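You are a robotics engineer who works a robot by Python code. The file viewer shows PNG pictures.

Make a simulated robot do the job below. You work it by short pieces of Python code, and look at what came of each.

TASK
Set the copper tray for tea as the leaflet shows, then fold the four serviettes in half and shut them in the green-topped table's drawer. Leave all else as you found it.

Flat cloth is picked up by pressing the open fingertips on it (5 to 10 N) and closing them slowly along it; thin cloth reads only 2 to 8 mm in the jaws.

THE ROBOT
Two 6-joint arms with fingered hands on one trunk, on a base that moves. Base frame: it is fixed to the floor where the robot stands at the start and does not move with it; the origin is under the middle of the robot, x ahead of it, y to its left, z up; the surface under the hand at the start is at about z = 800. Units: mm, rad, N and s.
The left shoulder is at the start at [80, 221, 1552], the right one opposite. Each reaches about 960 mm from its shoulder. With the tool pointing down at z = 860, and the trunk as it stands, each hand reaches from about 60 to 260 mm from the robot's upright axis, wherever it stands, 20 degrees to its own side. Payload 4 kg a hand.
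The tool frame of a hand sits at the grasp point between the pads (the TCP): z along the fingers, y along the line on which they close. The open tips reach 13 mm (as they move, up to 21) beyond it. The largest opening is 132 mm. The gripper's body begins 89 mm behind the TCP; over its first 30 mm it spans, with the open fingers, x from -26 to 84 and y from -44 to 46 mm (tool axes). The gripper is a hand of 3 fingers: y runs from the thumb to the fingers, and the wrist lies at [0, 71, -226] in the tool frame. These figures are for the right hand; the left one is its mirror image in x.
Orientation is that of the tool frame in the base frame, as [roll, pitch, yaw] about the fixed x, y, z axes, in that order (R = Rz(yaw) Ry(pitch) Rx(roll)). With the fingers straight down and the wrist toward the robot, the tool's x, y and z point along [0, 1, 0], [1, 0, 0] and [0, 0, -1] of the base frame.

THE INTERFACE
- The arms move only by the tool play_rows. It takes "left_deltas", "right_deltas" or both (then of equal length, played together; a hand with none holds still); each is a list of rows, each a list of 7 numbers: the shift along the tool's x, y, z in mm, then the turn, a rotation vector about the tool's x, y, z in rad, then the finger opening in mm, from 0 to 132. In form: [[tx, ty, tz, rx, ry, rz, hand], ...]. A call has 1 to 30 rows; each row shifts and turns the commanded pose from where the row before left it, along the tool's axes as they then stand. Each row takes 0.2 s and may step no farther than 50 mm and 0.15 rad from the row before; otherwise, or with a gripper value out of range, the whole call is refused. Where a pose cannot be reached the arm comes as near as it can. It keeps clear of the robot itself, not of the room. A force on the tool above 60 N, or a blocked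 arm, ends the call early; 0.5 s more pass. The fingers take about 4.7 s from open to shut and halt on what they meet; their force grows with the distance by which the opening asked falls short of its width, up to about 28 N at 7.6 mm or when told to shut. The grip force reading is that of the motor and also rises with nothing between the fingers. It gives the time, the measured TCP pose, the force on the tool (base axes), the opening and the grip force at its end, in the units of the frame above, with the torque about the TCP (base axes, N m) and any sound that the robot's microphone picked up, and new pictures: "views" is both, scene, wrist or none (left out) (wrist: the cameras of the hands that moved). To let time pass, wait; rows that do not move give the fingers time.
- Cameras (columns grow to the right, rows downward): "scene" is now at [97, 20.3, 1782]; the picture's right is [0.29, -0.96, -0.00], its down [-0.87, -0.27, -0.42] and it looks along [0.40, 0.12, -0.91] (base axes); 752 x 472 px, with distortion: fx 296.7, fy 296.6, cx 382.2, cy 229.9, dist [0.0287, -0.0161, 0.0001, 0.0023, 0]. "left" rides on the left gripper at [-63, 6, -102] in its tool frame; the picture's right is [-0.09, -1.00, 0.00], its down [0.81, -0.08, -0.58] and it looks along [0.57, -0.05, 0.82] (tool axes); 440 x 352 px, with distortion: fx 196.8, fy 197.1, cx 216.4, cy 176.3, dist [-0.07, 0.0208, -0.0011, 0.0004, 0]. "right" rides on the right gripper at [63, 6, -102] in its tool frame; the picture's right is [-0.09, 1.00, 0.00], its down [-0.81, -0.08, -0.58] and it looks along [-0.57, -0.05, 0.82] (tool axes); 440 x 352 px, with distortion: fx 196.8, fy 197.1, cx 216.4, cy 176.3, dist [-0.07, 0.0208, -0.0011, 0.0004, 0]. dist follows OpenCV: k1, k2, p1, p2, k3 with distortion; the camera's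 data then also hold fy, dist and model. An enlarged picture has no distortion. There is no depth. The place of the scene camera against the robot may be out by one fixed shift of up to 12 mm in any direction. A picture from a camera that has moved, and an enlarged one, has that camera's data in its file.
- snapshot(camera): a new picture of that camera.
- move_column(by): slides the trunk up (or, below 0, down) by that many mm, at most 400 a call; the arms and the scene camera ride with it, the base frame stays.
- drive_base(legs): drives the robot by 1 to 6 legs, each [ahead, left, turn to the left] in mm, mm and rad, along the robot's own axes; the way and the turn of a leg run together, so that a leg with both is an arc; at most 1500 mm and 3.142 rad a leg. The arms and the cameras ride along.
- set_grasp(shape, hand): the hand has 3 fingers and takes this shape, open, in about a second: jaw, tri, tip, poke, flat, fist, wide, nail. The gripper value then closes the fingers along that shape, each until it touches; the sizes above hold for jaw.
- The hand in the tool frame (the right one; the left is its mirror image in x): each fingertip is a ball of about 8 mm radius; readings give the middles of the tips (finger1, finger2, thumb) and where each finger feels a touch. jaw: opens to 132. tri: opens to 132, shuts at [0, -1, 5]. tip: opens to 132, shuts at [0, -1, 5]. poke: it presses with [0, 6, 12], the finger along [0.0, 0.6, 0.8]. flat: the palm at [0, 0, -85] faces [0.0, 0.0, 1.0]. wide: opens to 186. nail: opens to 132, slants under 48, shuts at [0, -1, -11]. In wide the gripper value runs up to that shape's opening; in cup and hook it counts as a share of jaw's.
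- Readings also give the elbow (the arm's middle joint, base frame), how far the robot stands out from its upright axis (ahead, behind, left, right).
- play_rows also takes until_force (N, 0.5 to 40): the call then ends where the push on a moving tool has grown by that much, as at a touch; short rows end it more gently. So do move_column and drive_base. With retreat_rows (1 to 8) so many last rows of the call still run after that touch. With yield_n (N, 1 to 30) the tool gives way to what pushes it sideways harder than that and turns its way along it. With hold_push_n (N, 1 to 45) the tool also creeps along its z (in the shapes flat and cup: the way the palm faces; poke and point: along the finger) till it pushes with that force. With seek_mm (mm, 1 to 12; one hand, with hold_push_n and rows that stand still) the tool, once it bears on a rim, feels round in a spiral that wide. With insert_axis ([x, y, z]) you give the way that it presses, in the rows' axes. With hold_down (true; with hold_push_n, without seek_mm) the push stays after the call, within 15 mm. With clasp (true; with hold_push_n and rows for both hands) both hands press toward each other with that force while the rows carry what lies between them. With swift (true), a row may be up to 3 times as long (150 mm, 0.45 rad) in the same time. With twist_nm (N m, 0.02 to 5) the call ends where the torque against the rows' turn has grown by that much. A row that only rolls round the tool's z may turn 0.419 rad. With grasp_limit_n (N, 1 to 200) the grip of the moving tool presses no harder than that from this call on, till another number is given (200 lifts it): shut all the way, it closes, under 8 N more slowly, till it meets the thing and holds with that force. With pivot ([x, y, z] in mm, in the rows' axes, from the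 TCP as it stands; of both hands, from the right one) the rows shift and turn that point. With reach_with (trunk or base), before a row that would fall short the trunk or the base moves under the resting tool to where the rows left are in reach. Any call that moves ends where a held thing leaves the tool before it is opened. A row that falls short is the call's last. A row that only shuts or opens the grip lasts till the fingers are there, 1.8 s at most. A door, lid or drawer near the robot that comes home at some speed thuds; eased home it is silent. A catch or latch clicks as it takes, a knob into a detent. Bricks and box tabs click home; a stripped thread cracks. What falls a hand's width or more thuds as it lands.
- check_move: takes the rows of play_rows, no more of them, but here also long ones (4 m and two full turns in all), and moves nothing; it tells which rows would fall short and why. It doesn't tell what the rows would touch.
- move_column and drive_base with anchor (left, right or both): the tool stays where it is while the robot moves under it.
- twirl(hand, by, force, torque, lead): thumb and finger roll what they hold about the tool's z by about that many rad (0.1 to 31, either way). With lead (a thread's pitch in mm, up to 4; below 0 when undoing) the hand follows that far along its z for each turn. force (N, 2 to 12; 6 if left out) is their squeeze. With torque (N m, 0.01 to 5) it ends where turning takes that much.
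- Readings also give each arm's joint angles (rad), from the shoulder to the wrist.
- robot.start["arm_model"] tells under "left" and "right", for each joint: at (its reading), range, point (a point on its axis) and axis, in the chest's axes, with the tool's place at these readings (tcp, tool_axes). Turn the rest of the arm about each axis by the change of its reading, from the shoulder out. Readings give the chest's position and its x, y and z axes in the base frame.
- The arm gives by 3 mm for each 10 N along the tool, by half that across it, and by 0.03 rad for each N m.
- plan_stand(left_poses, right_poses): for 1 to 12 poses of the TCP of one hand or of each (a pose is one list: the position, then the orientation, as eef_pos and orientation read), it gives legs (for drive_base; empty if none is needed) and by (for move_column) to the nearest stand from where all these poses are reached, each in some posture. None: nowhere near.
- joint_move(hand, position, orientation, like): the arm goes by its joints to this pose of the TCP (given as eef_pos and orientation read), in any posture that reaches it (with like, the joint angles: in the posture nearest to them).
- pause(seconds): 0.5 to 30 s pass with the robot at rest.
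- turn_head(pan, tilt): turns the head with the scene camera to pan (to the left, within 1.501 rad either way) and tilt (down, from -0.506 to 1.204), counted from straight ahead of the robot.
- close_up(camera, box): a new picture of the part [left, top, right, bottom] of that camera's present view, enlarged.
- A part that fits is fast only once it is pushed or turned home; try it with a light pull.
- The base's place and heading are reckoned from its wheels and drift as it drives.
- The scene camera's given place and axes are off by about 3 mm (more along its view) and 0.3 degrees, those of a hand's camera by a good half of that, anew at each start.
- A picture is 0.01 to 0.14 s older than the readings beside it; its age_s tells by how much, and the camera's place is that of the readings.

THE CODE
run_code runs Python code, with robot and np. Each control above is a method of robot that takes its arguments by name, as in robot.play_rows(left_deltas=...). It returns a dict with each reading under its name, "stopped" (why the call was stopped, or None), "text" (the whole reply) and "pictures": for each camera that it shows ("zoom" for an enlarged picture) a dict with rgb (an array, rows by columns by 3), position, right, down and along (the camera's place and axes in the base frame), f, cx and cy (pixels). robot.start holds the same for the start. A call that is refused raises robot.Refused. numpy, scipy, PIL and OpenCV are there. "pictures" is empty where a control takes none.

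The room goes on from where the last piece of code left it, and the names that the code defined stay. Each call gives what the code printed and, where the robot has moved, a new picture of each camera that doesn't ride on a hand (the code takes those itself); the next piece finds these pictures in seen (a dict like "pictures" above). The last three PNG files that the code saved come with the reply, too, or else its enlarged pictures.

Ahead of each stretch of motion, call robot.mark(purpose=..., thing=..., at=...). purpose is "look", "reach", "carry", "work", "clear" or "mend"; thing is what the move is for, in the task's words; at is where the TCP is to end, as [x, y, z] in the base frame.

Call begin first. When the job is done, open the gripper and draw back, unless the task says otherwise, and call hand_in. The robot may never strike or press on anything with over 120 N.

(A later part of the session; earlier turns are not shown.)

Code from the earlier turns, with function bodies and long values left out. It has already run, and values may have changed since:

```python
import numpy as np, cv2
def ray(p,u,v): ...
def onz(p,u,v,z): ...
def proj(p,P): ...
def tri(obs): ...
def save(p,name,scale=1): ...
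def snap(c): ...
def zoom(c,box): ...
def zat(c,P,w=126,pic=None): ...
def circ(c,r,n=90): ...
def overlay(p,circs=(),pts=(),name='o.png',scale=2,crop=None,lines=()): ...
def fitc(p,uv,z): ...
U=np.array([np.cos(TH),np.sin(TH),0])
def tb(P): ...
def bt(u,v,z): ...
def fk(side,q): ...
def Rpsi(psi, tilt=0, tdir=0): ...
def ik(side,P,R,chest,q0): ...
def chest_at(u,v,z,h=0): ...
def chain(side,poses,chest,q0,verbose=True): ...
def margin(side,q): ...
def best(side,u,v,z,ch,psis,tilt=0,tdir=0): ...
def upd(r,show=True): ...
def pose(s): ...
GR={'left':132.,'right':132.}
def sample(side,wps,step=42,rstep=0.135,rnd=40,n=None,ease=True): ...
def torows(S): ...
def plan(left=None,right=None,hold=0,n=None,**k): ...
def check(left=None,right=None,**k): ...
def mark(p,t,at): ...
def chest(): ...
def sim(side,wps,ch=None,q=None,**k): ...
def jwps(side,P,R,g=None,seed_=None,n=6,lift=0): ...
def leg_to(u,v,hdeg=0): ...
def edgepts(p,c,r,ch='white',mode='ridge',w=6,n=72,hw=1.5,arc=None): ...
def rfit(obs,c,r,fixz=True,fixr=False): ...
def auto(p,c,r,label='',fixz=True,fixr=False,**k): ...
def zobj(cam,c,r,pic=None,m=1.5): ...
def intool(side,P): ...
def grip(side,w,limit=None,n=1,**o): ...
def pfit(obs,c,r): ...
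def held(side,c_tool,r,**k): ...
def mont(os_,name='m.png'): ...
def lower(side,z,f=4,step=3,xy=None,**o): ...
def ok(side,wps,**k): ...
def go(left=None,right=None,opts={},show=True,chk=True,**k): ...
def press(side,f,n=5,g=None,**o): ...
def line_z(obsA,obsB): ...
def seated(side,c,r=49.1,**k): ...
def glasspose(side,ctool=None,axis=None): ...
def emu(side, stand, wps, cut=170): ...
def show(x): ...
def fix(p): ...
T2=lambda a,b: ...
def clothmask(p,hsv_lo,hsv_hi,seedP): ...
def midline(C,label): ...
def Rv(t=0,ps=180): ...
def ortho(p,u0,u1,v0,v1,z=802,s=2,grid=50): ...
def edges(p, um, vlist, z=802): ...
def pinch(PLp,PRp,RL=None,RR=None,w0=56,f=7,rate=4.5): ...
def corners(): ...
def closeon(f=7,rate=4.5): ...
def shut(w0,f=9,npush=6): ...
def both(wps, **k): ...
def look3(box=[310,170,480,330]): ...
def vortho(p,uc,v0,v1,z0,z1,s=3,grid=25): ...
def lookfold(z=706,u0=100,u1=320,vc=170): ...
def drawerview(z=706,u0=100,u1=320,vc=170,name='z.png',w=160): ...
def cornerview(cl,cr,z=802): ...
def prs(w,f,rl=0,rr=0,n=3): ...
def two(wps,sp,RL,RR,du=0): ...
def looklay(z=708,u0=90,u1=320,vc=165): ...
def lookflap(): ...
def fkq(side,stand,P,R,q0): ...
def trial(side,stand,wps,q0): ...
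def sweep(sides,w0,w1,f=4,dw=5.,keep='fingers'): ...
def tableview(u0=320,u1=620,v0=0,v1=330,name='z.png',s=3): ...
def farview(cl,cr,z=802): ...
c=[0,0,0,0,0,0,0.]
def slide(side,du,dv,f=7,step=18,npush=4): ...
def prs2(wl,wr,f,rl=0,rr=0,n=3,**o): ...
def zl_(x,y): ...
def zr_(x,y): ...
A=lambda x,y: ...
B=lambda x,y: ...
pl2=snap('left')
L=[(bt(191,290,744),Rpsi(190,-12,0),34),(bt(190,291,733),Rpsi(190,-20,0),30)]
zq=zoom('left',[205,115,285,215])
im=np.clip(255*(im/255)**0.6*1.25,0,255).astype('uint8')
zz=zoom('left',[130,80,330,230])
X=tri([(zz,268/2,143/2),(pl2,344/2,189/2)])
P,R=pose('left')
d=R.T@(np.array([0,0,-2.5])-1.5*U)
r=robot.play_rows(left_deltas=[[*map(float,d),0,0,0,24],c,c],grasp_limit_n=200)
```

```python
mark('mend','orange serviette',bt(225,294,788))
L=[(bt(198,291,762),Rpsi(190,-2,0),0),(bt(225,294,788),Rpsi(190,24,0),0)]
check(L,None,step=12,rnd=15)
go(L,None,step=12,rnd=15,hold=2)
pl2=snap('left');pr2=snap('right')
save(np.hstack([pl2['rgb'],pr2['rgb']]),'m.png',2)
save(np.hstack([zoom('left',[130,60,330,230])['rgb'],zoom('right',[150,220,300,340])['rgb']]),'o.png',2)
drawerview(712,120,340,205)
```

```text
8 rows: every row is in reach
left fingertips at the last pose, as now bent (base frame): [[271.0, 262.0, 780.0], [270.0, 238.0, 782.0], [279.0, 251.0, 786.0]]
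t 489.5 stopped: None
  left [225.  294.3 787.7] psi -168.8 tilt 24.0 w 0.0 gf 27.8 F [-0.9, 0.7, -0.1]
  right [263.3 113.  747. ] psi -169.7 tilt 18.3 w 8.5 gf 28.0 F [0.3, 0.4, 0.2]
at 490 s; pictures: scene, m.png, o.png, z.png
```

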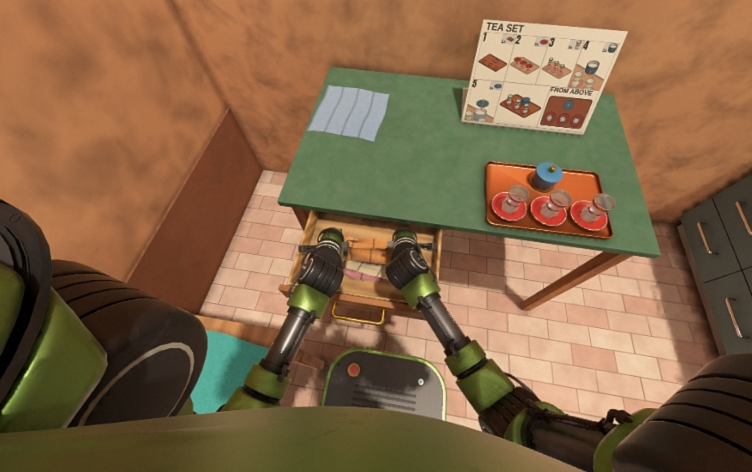

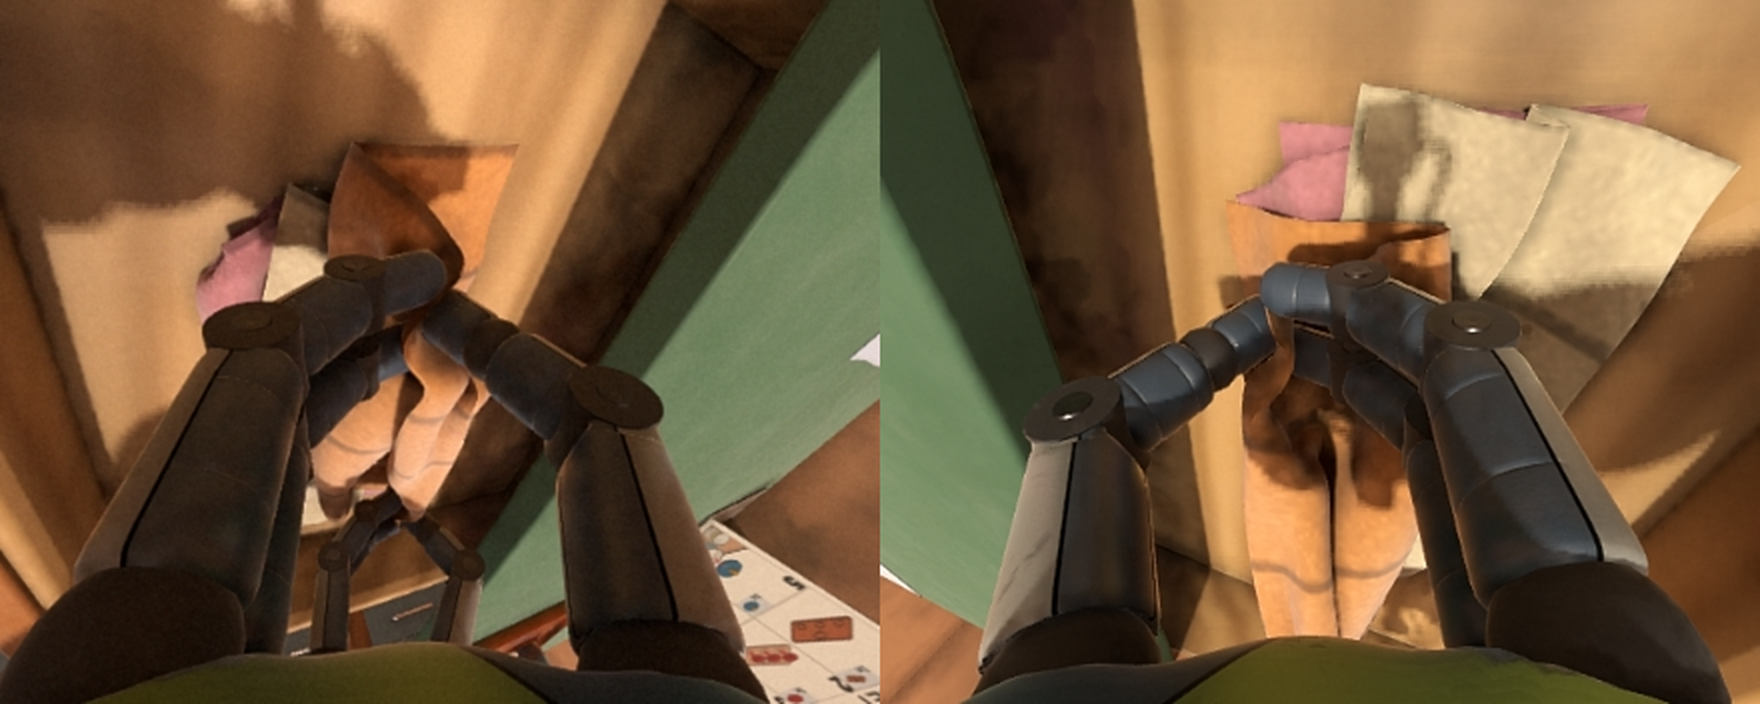

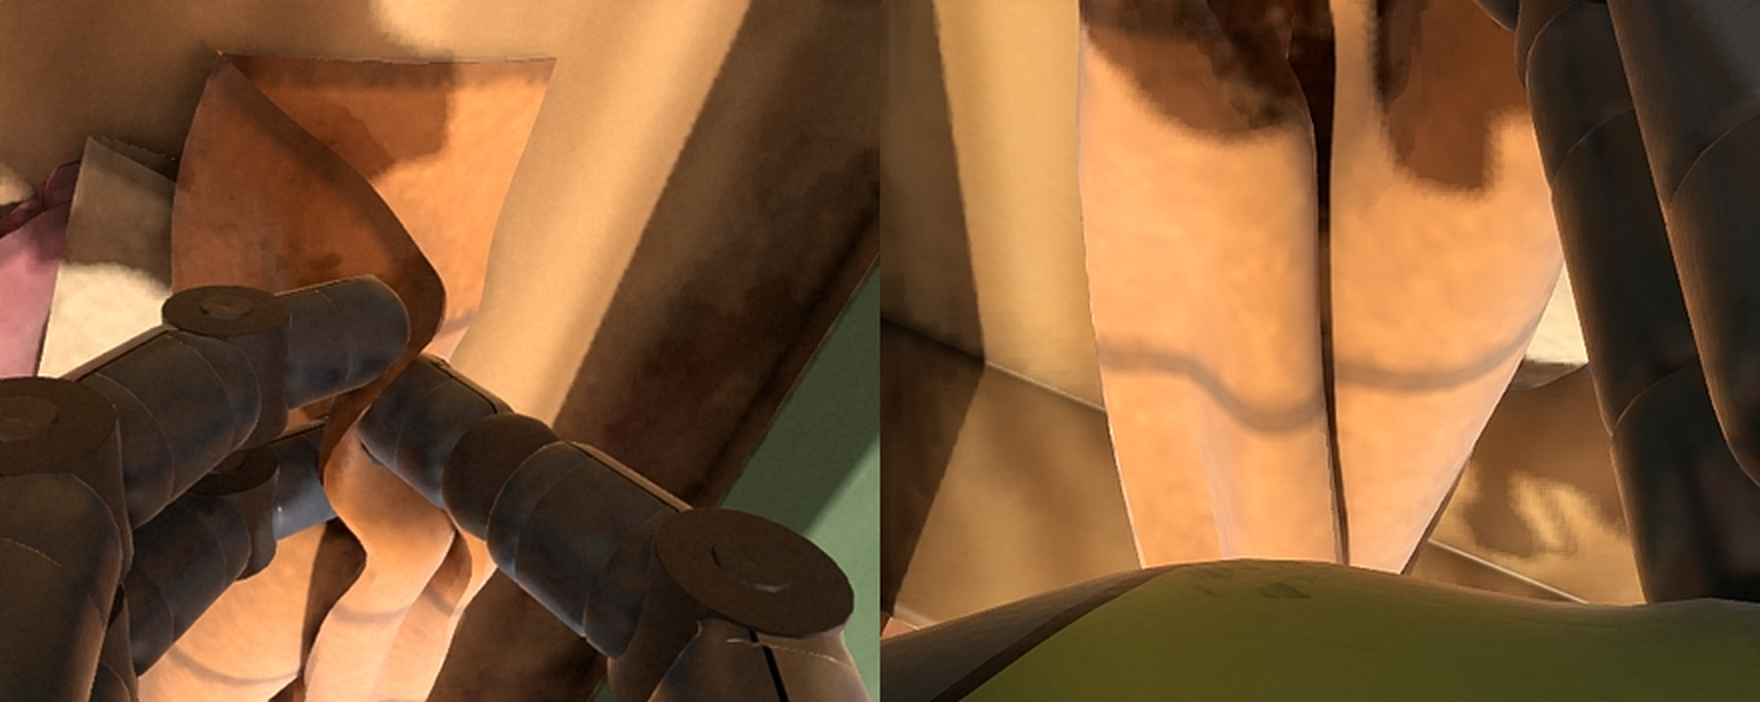

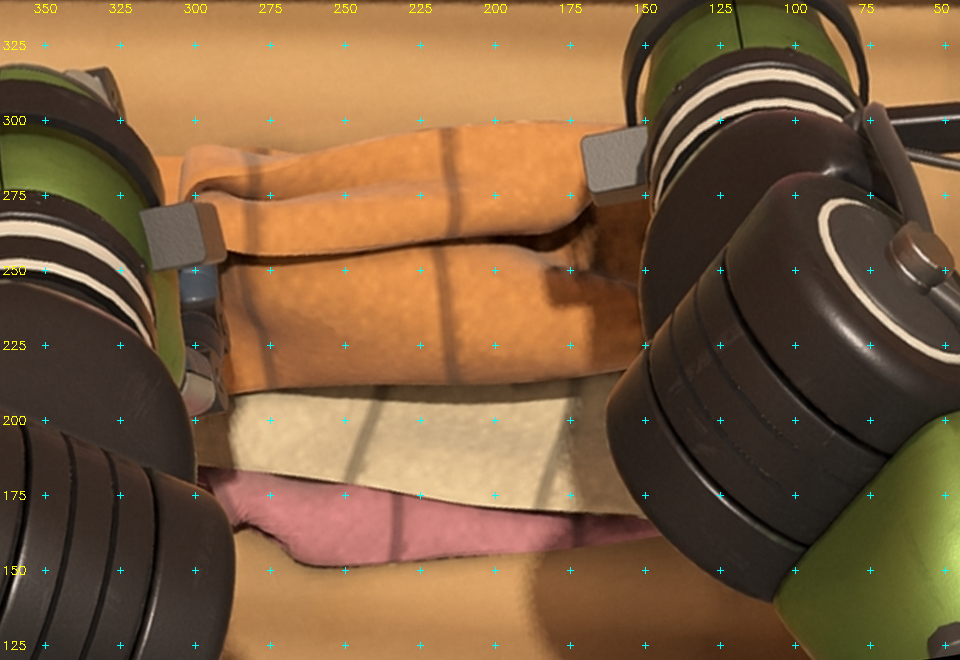

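```python
ps=fix(snap('scene'));c0=np.array(proj(ps,bt(255,295,760))).ravel();print(c0)
zs=fix(zoom('scene',[int(c0[0]-28),int(c0[1]-18),int(c0[0]+28),int(c0[1]+18)]));save(zs,'z.png',1.5)
zq=zoom('left',[185,115,265,225]);im=np.clip(255*(zq['rgb']/255.)**0.7*1.1,0,255).astype('uint8');save(im,'m.png',2.6)
zr=zoom('right',[170,250,290,330]);save(zr,'o.png',2)
```

```text
[346.  240.3]
at 490 s; pictures: z.png, m.png, o.png
```

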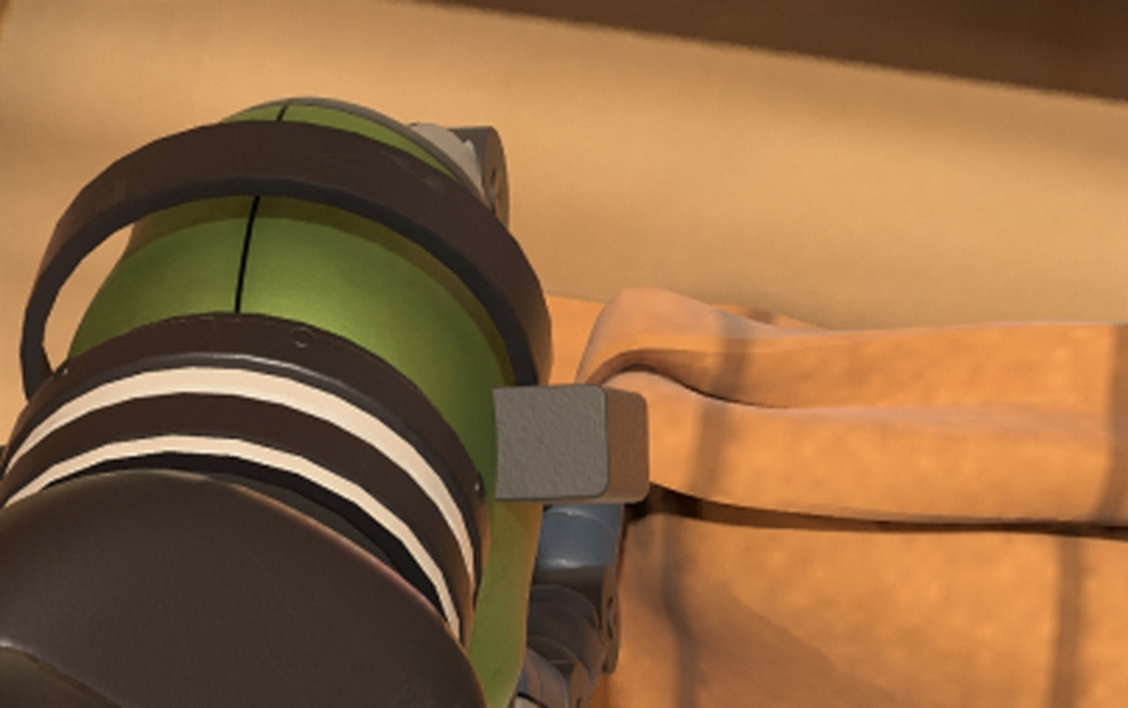

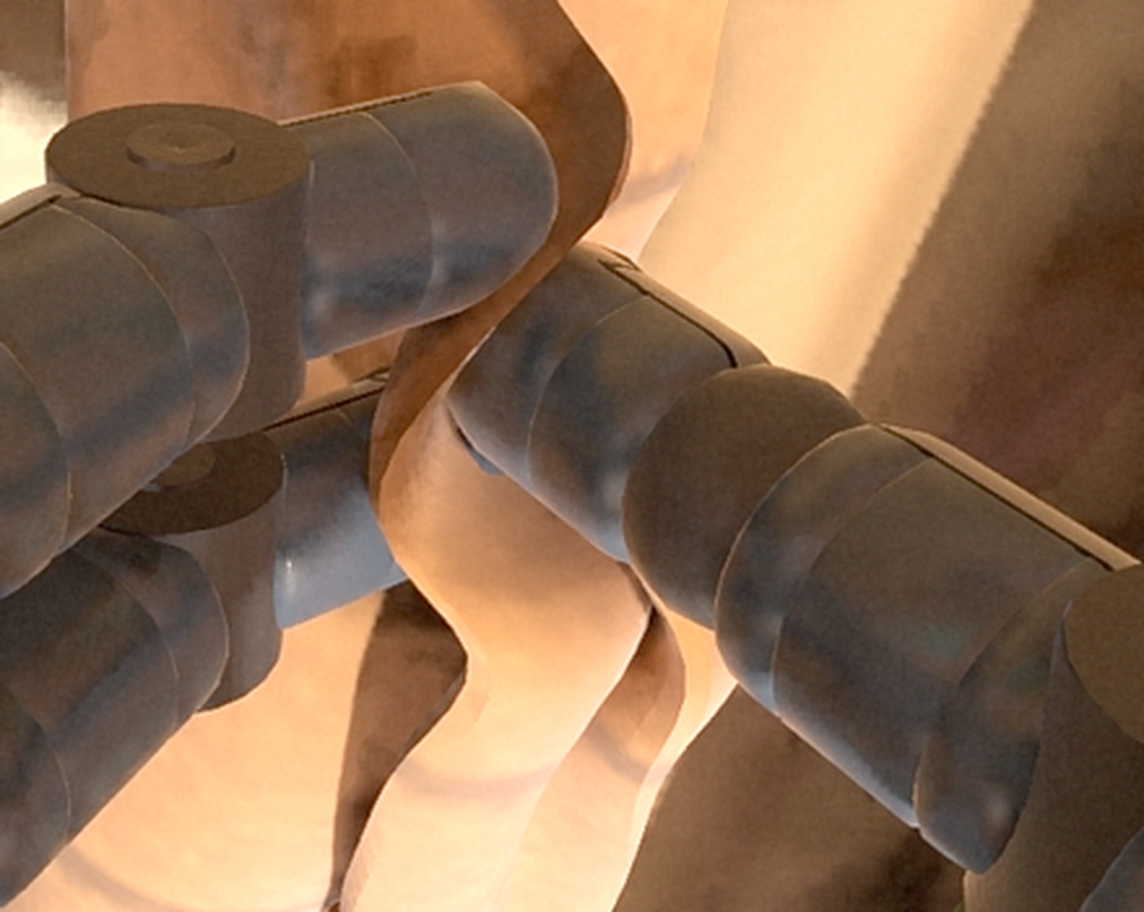

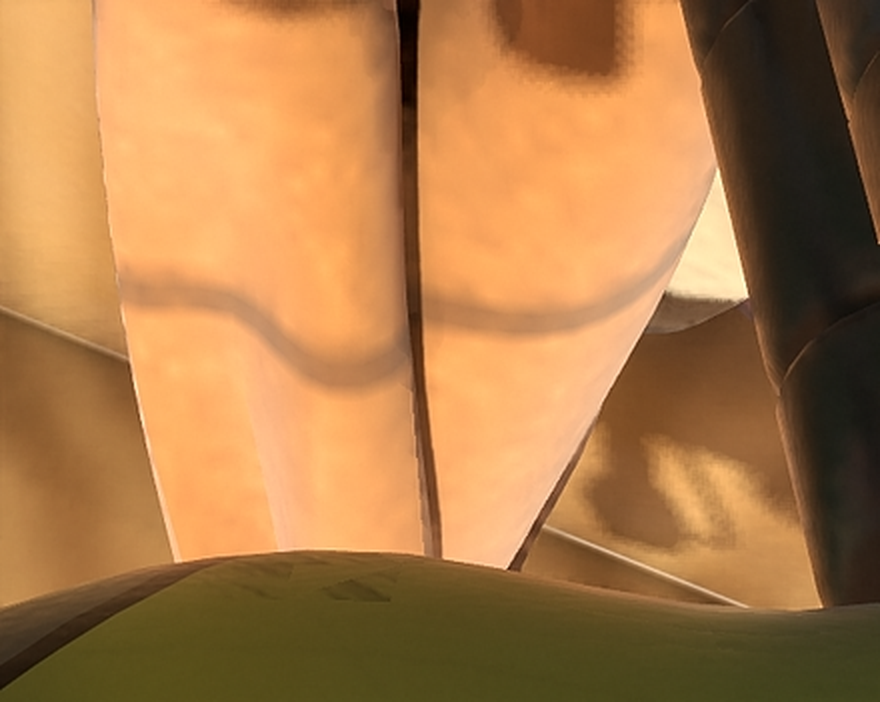

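```python
mark('mend','orange serviette',bt(222,298,758))
L=[(bt(243,299,797),Rpsi(190,27,0),0),(bt(243,300,778),Rpsi(190,24,0),0),(bt(224,298,756),Rpsi(190,2,0),0)]
check(L,None,step=10,rnd=8)
go(L,None,step=10,rnd=8,hold=1)
def see2(bl=[130,60,350,236],br=[150,200,300,330],z=712):
    global pl2,pr2
    pl2=snap('left');pr2=snap('right')
    save(np.hstack([pl2['rgb'],pr2['rgb']]),'m.png',2)
    g=lambda im:np.clip(255*(im/255.)**0.75*1.08,0,255).astype('uint8')
    save(np.hstack([g(zoom('left',bl)['rgb']),g(zoom('right',br)['rgb'])]),'o.png',2)
    drawerview(z,120,340,205)
see2()
```

```text
8 rows: every row is in reach
left fingertips at the last pose, as now bent (base frame): [[268.0, 266.0, 750.0], [267.0, 242.0, 751.0], [277.0, 255.0, 752.0]]
t 491.7 stopped: None
  left [224.3 298.  756.1] psi -170.1 tilt 2.0 w 0.0 gf 27.9 F [0.3, 0.2, 0.1]
  right [263.2 112.9 747. ] psi -169.7 tilt 18.3 w 8.5 gf 27.8 F [0.2, 0.3, -0.1]
at 492 s; pictures: scene, m.png, o.png, z.png
```

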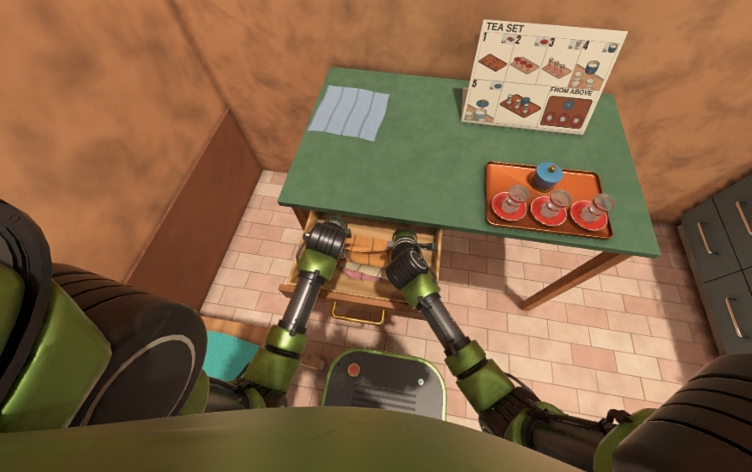

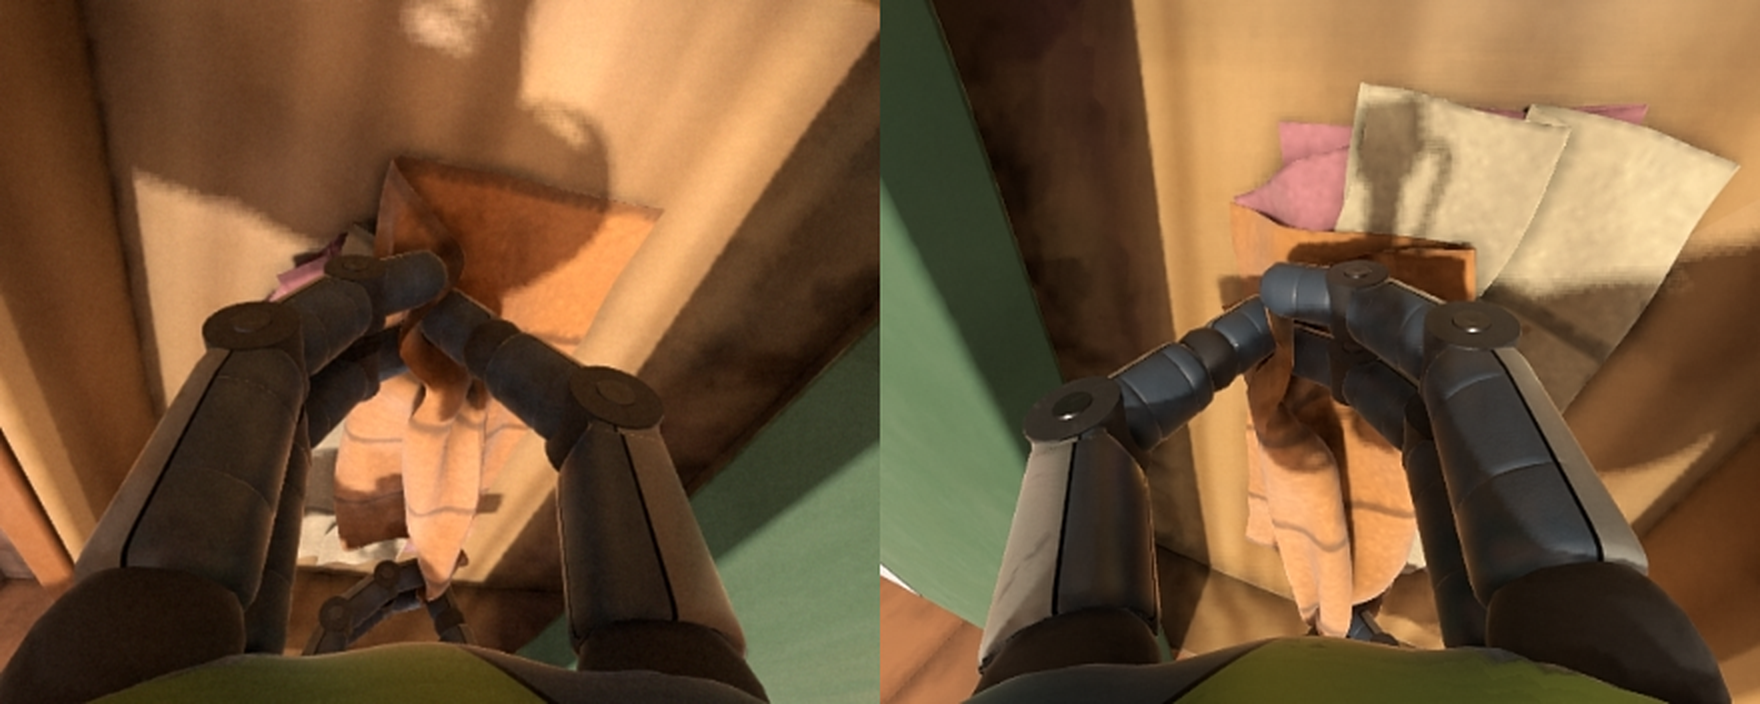

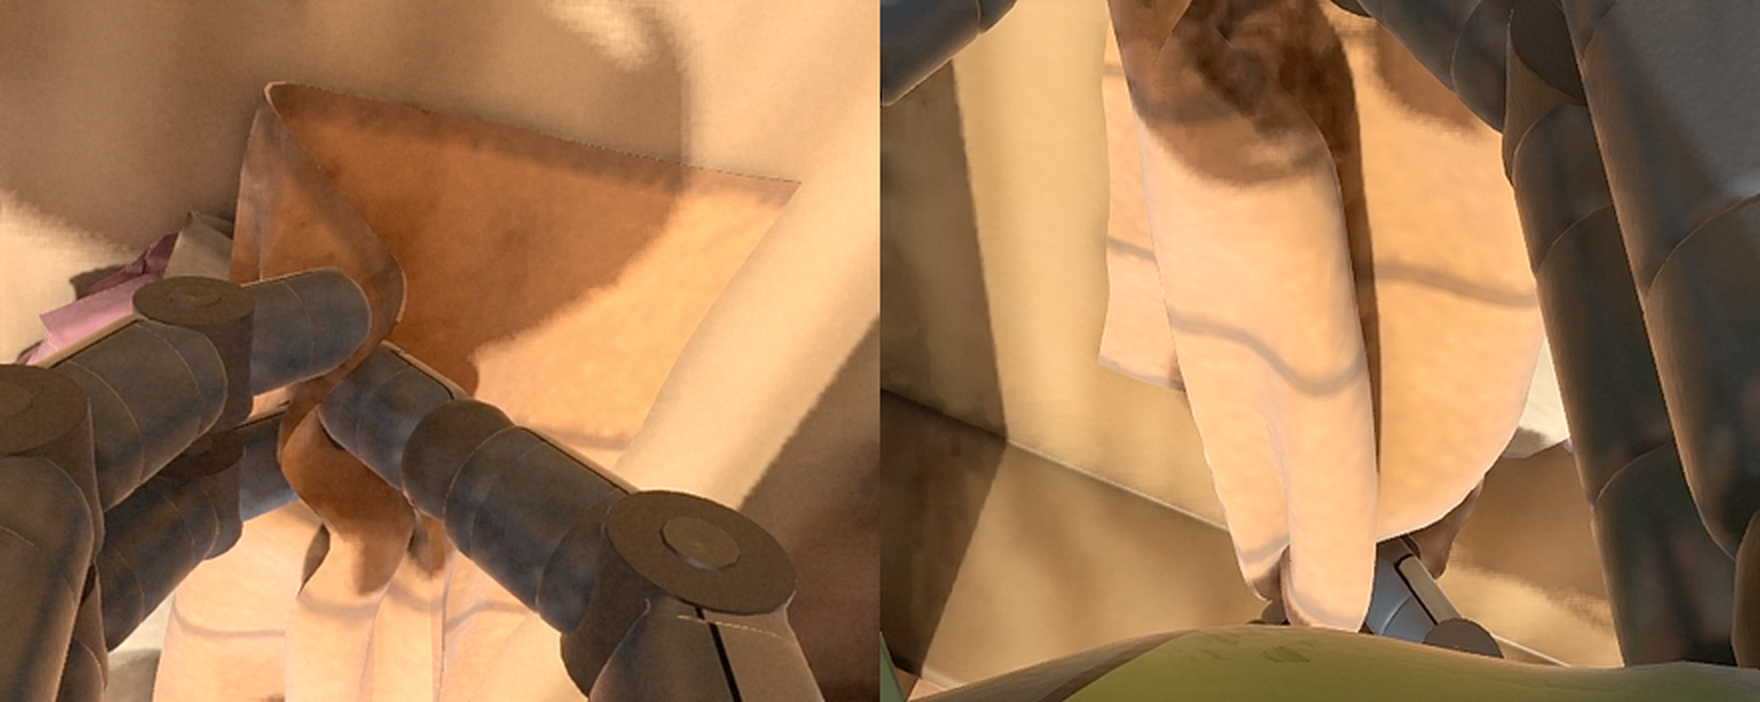

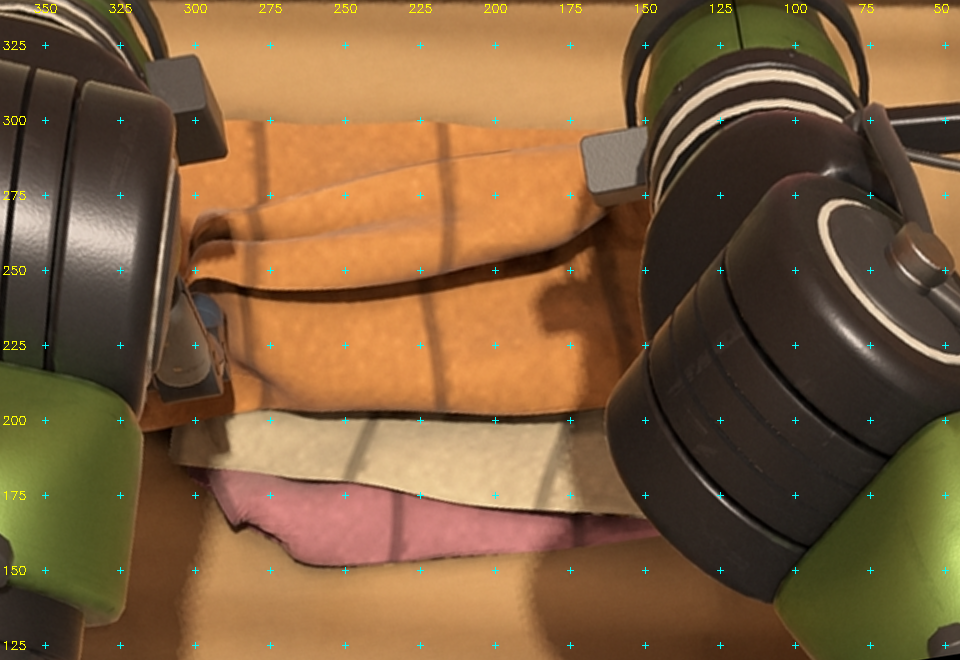

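```python
mark('mend','orange serviette',bt(208,297,766))
go([(bt(208,297,766),Rpsi(190,-6,0),0)],None,step=8)
grip('left',14,n=2)
see2(bl=[150,80,310,230])
```

```text
t 492.9 stopped: None
  left [207.9 296.2 765.7] psi -170.1 tilt 6.2 w 0.0 gf 27.6 F [0.3, 0.2, -0.5]
  right [263.4 113.  747. ] psi -169.7 tilt 18.3 w 8.5 gf 28.3 F [0.3, 0.1, 0.0]
t 494.0 stopped: None
  left [208.  296.2 765.8] psi -170.1 tilt 6.3 w 13.9 gf 0.0 F [0.0, 0.2, -0.5]
  right [263.3 112.9 746.9] psi -169.7 tilt 18.3 w 8.5 gf 27.9 F [0.2, 0.1, 0.2]
[[-12.0, 14.6, 5.0], [12.2, 15.5, 6.3], [-0.4, -16.4, 3.6]]
at 494 s; pictures: scene, m.png, o.png, z.png
```

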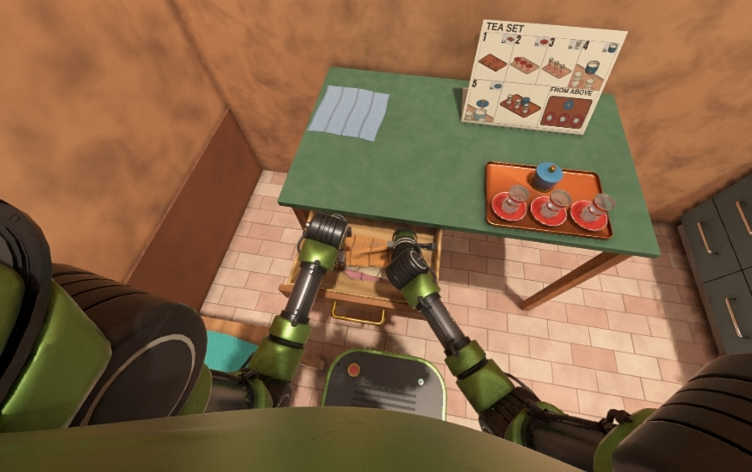

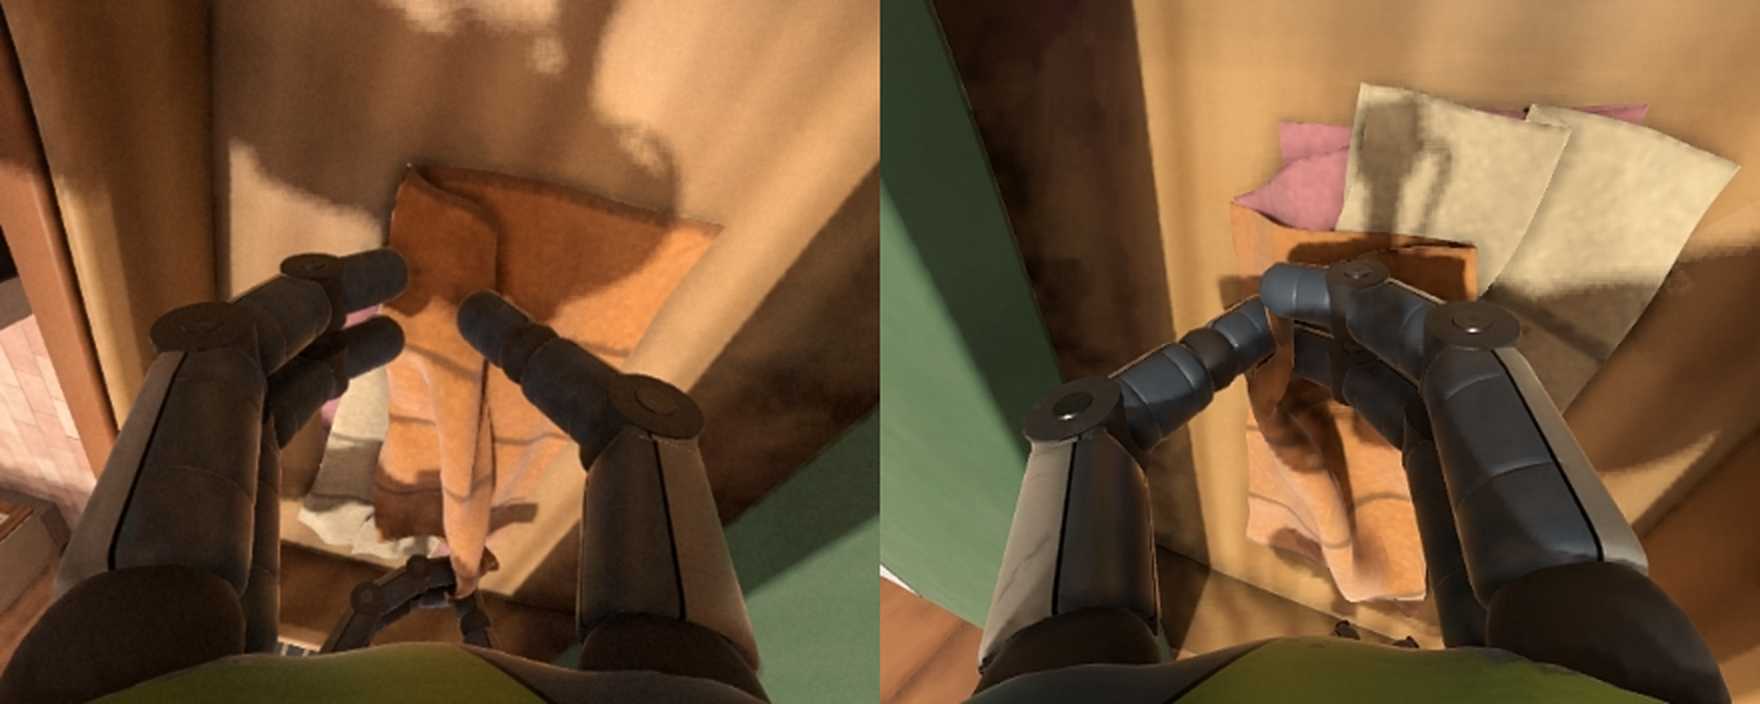

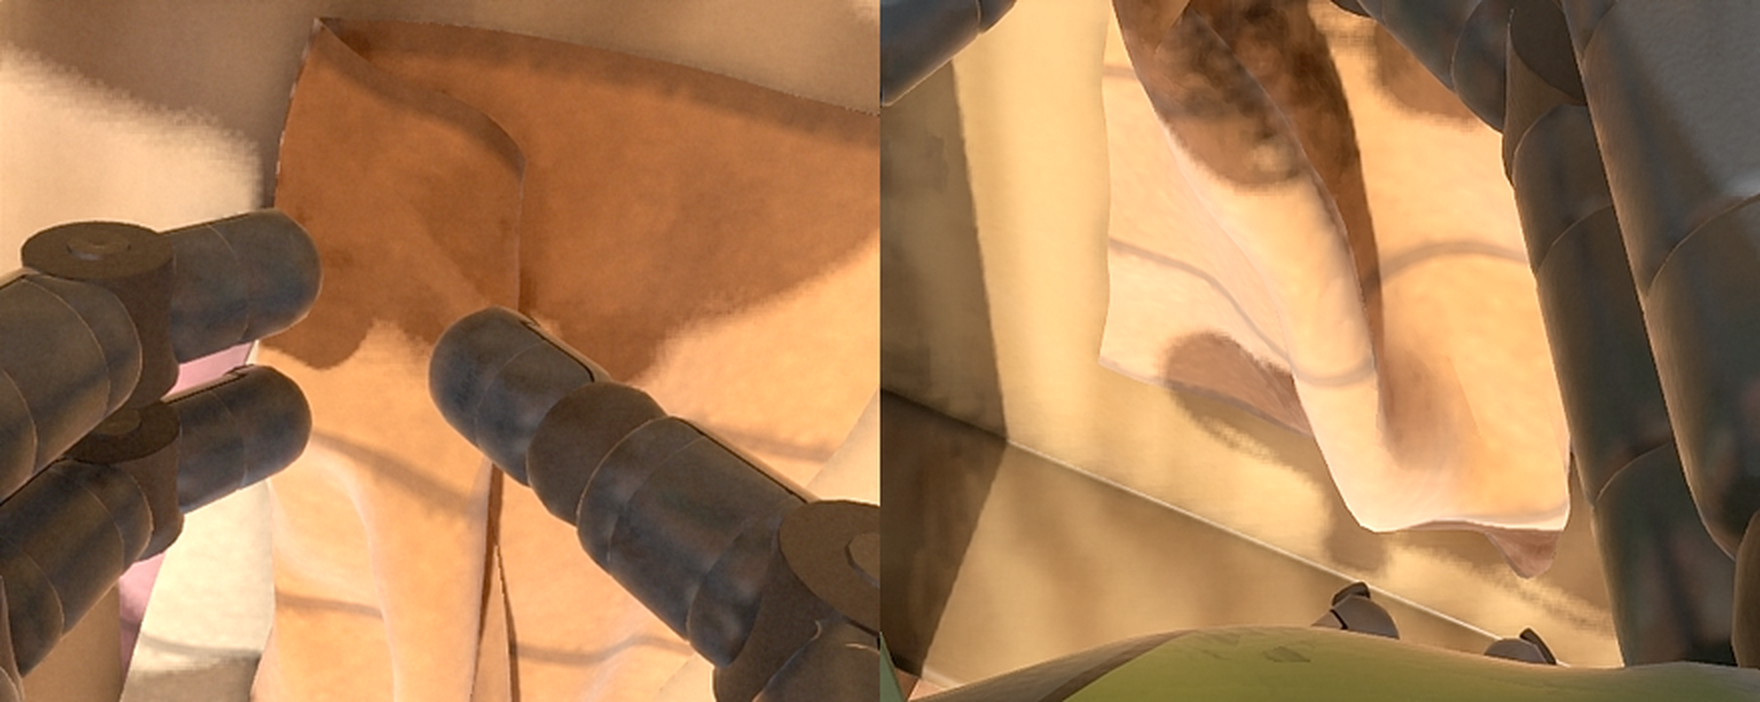

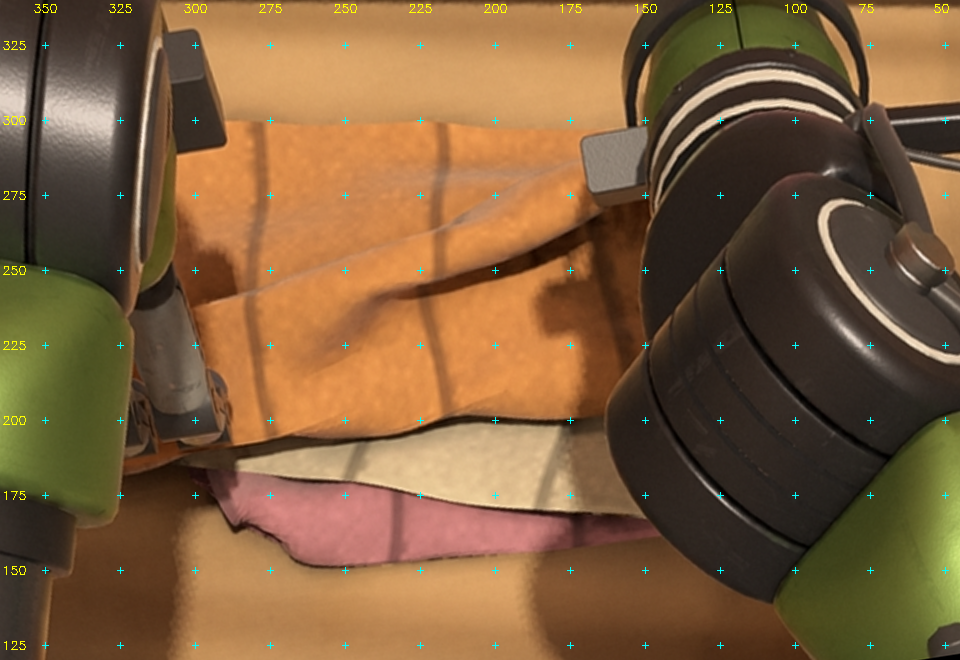

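```python
X=tri([(pl2,497/2,232/2),(pr2,(1345-880)/2,598/2)]);print('crest',tb(X[0]),X[1])
X=tri([(pl2,409/2,165/2),(pr2,(1403-880)/2,620/2)]);print('fold',tb(X[0]),X[1])
X=tri([(pl2,722/2,227/2),(pr2,(1247-880)/2,540/2)]);print('BL',tb(X[0]),X[1])
pl3=pl2
mark('mend','orange serviette',bt(222,303,750))
L=[(bt(222,303,752),Rpsi(190,-22,0),30)]
check(L,None,step=8)
```

```text
crest [225.4 320.6 726.1] [5.2, 5.2]
fold [186.9 333.  722.2] [3.4, 3.4]
BL [311.6 343.7 700.8] [1.6, 1.6]
4 rows: every row is in reach
left fingertips at the last pose, as now bent (base frame): [[255.0, 273.0, 754.0], [255.0, 249.0, 751.0], [285.0, 261.0, 742.0]]
at 494 s; pictures: scene
```

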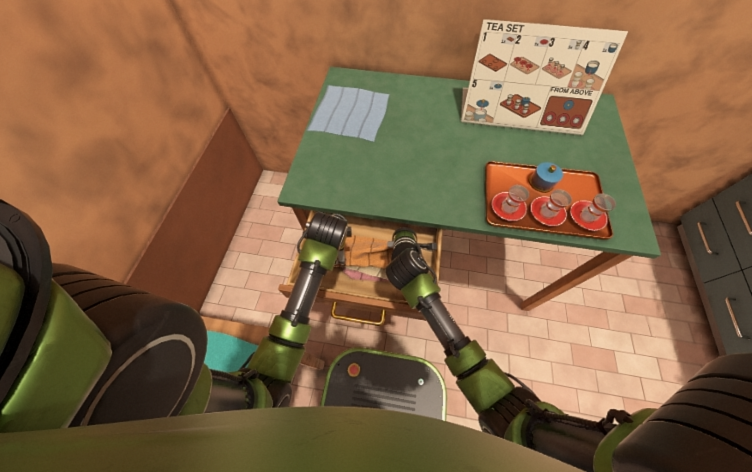

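```python
go(L,None,step=8,hold=1)
def bright(im,g=0.65,k=1.15): return np.clip(255*(im/255.)**g*k,0,255).astype('uint8')
pl2=snap('left')
save(bright(zoom('left',[170,80,290,220])['rgb']),'o.png',2.6)
save(np.hstack([pl2['rgb'],snap('right')['rgb']]),'m.png',2)
```

```text
t 495.6 stopped: None
  left [221.9 303.5 752.4] psi -168.9 tilt 21.8 w 28.2 gf 0.1 F [-0.6, -0.2, -0.5]
  right [263.2 112.8 747. ] psi -169.7 tilt 18.3 w 8.5 gf 27.5 F [0.4, 0.1, 0.1]
at 496 s; pictures: scene, o.png, m.png
```

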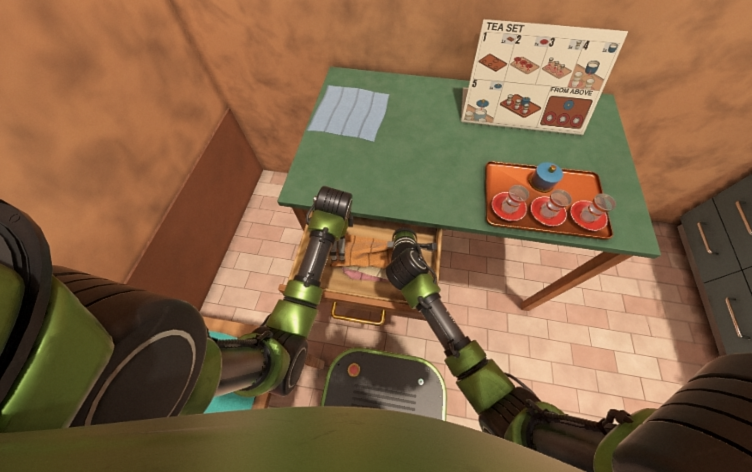

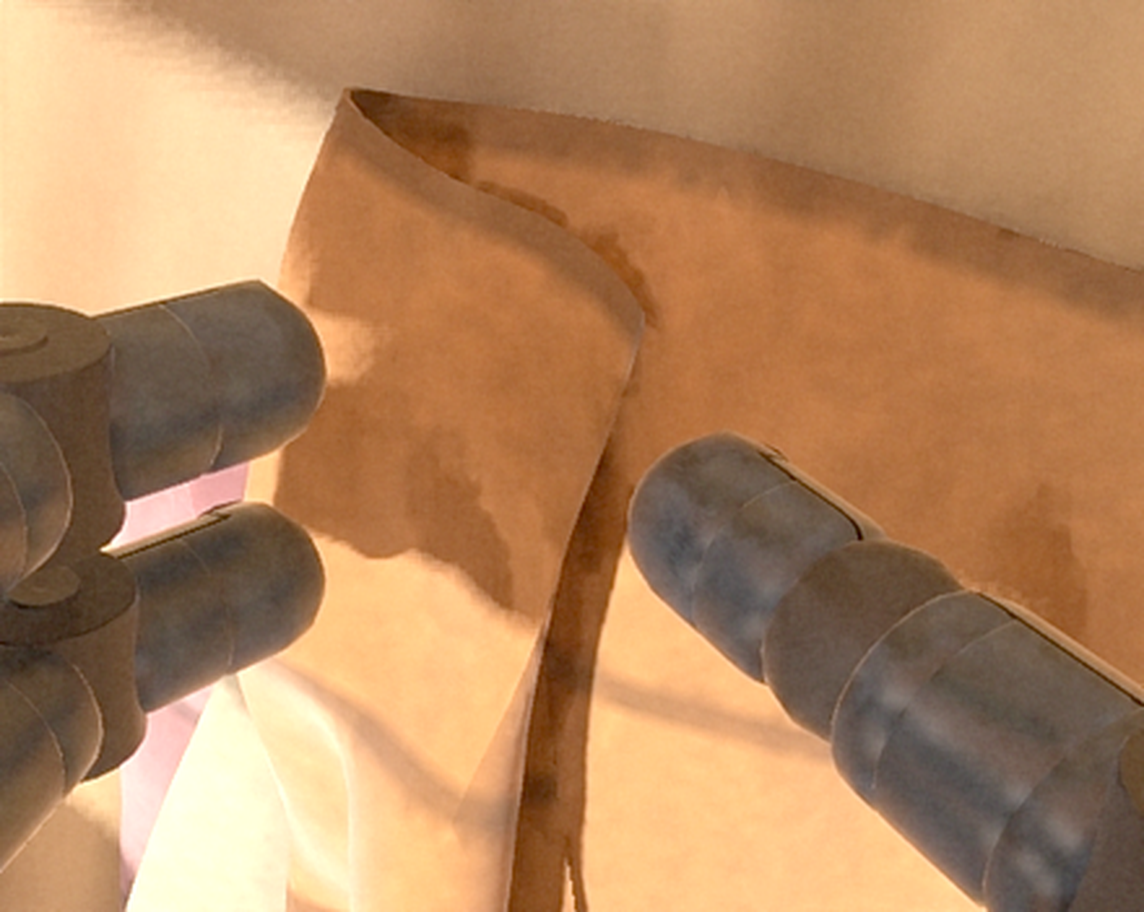

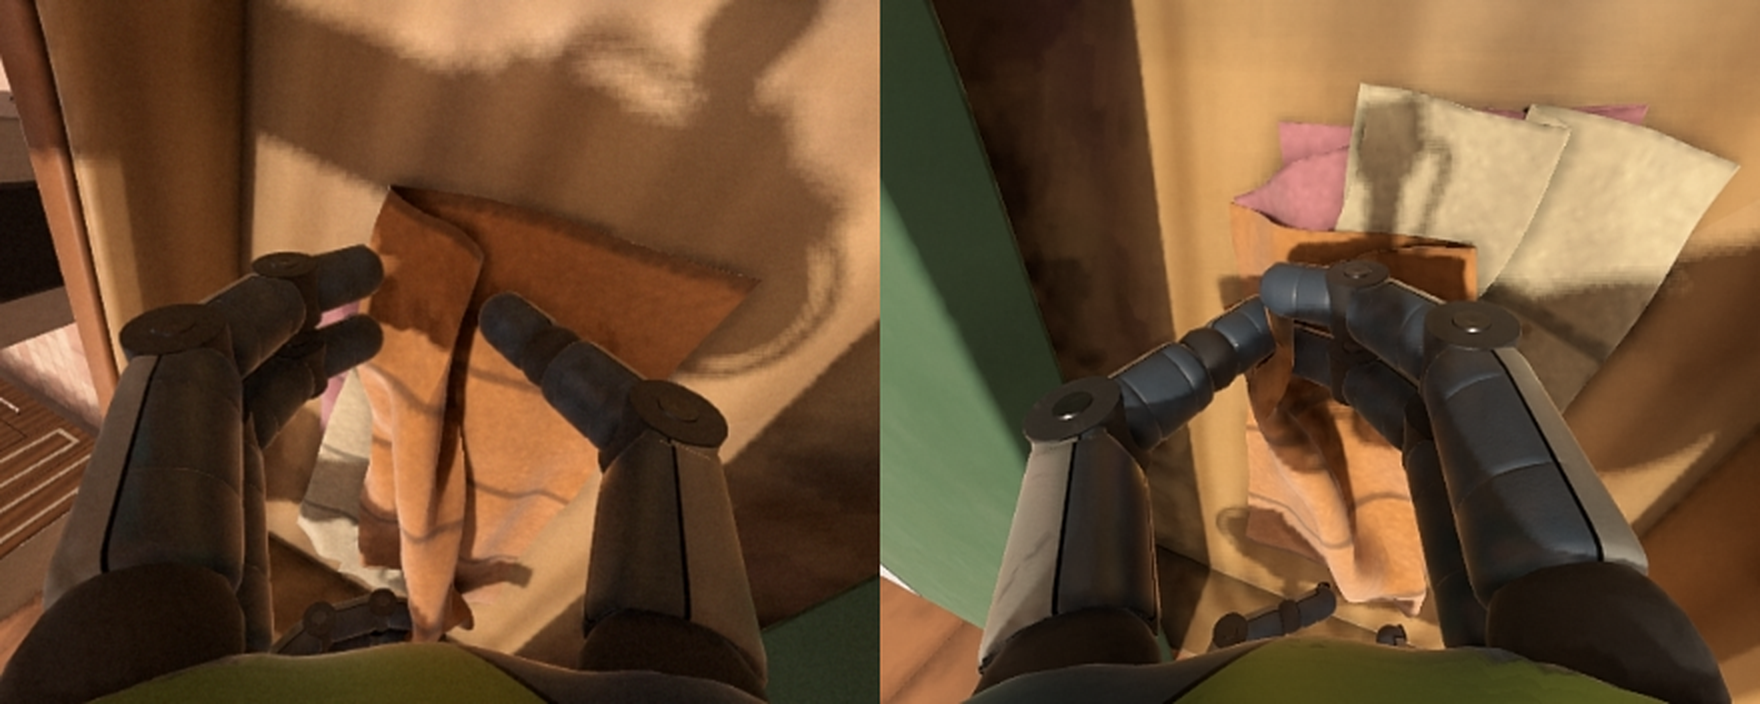

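```python
za=zoom('left',[170,80,290,220]);zb=zoom('right',[190,230,290,320])
save(np.hstack([bright(za['rgb'],0.8,1.05),zb['rgb']]),'m.png',2)
for z in (715,722,730): print(z,[tb(onz(za,x/2.6,y/2.6,z)) for x,y in ((645,320),(590,500),(525,800),(350,90))])
```

```text
715 [array([221.8, 319.1, 715. ]), array([223.1, 295.6, 715. ]), array([229.6, 247.7, 715. ]), array([180.9, 330.6, 715. ])]
722 [array([222.8, 321.5, 722. ]), array([224.1, 299.1, 722. ]), array([230.3, 253.6, 722. ]), array([184. , 332.3, 722. ])]
730 [array([224. , 324.1, 730. ]), array([225.2, 303.2, 730. ]), array([231. , 260.4, 730. ]), array([187.6, 334.3, 730. ])]
at 496 s; pictures: m.png
```

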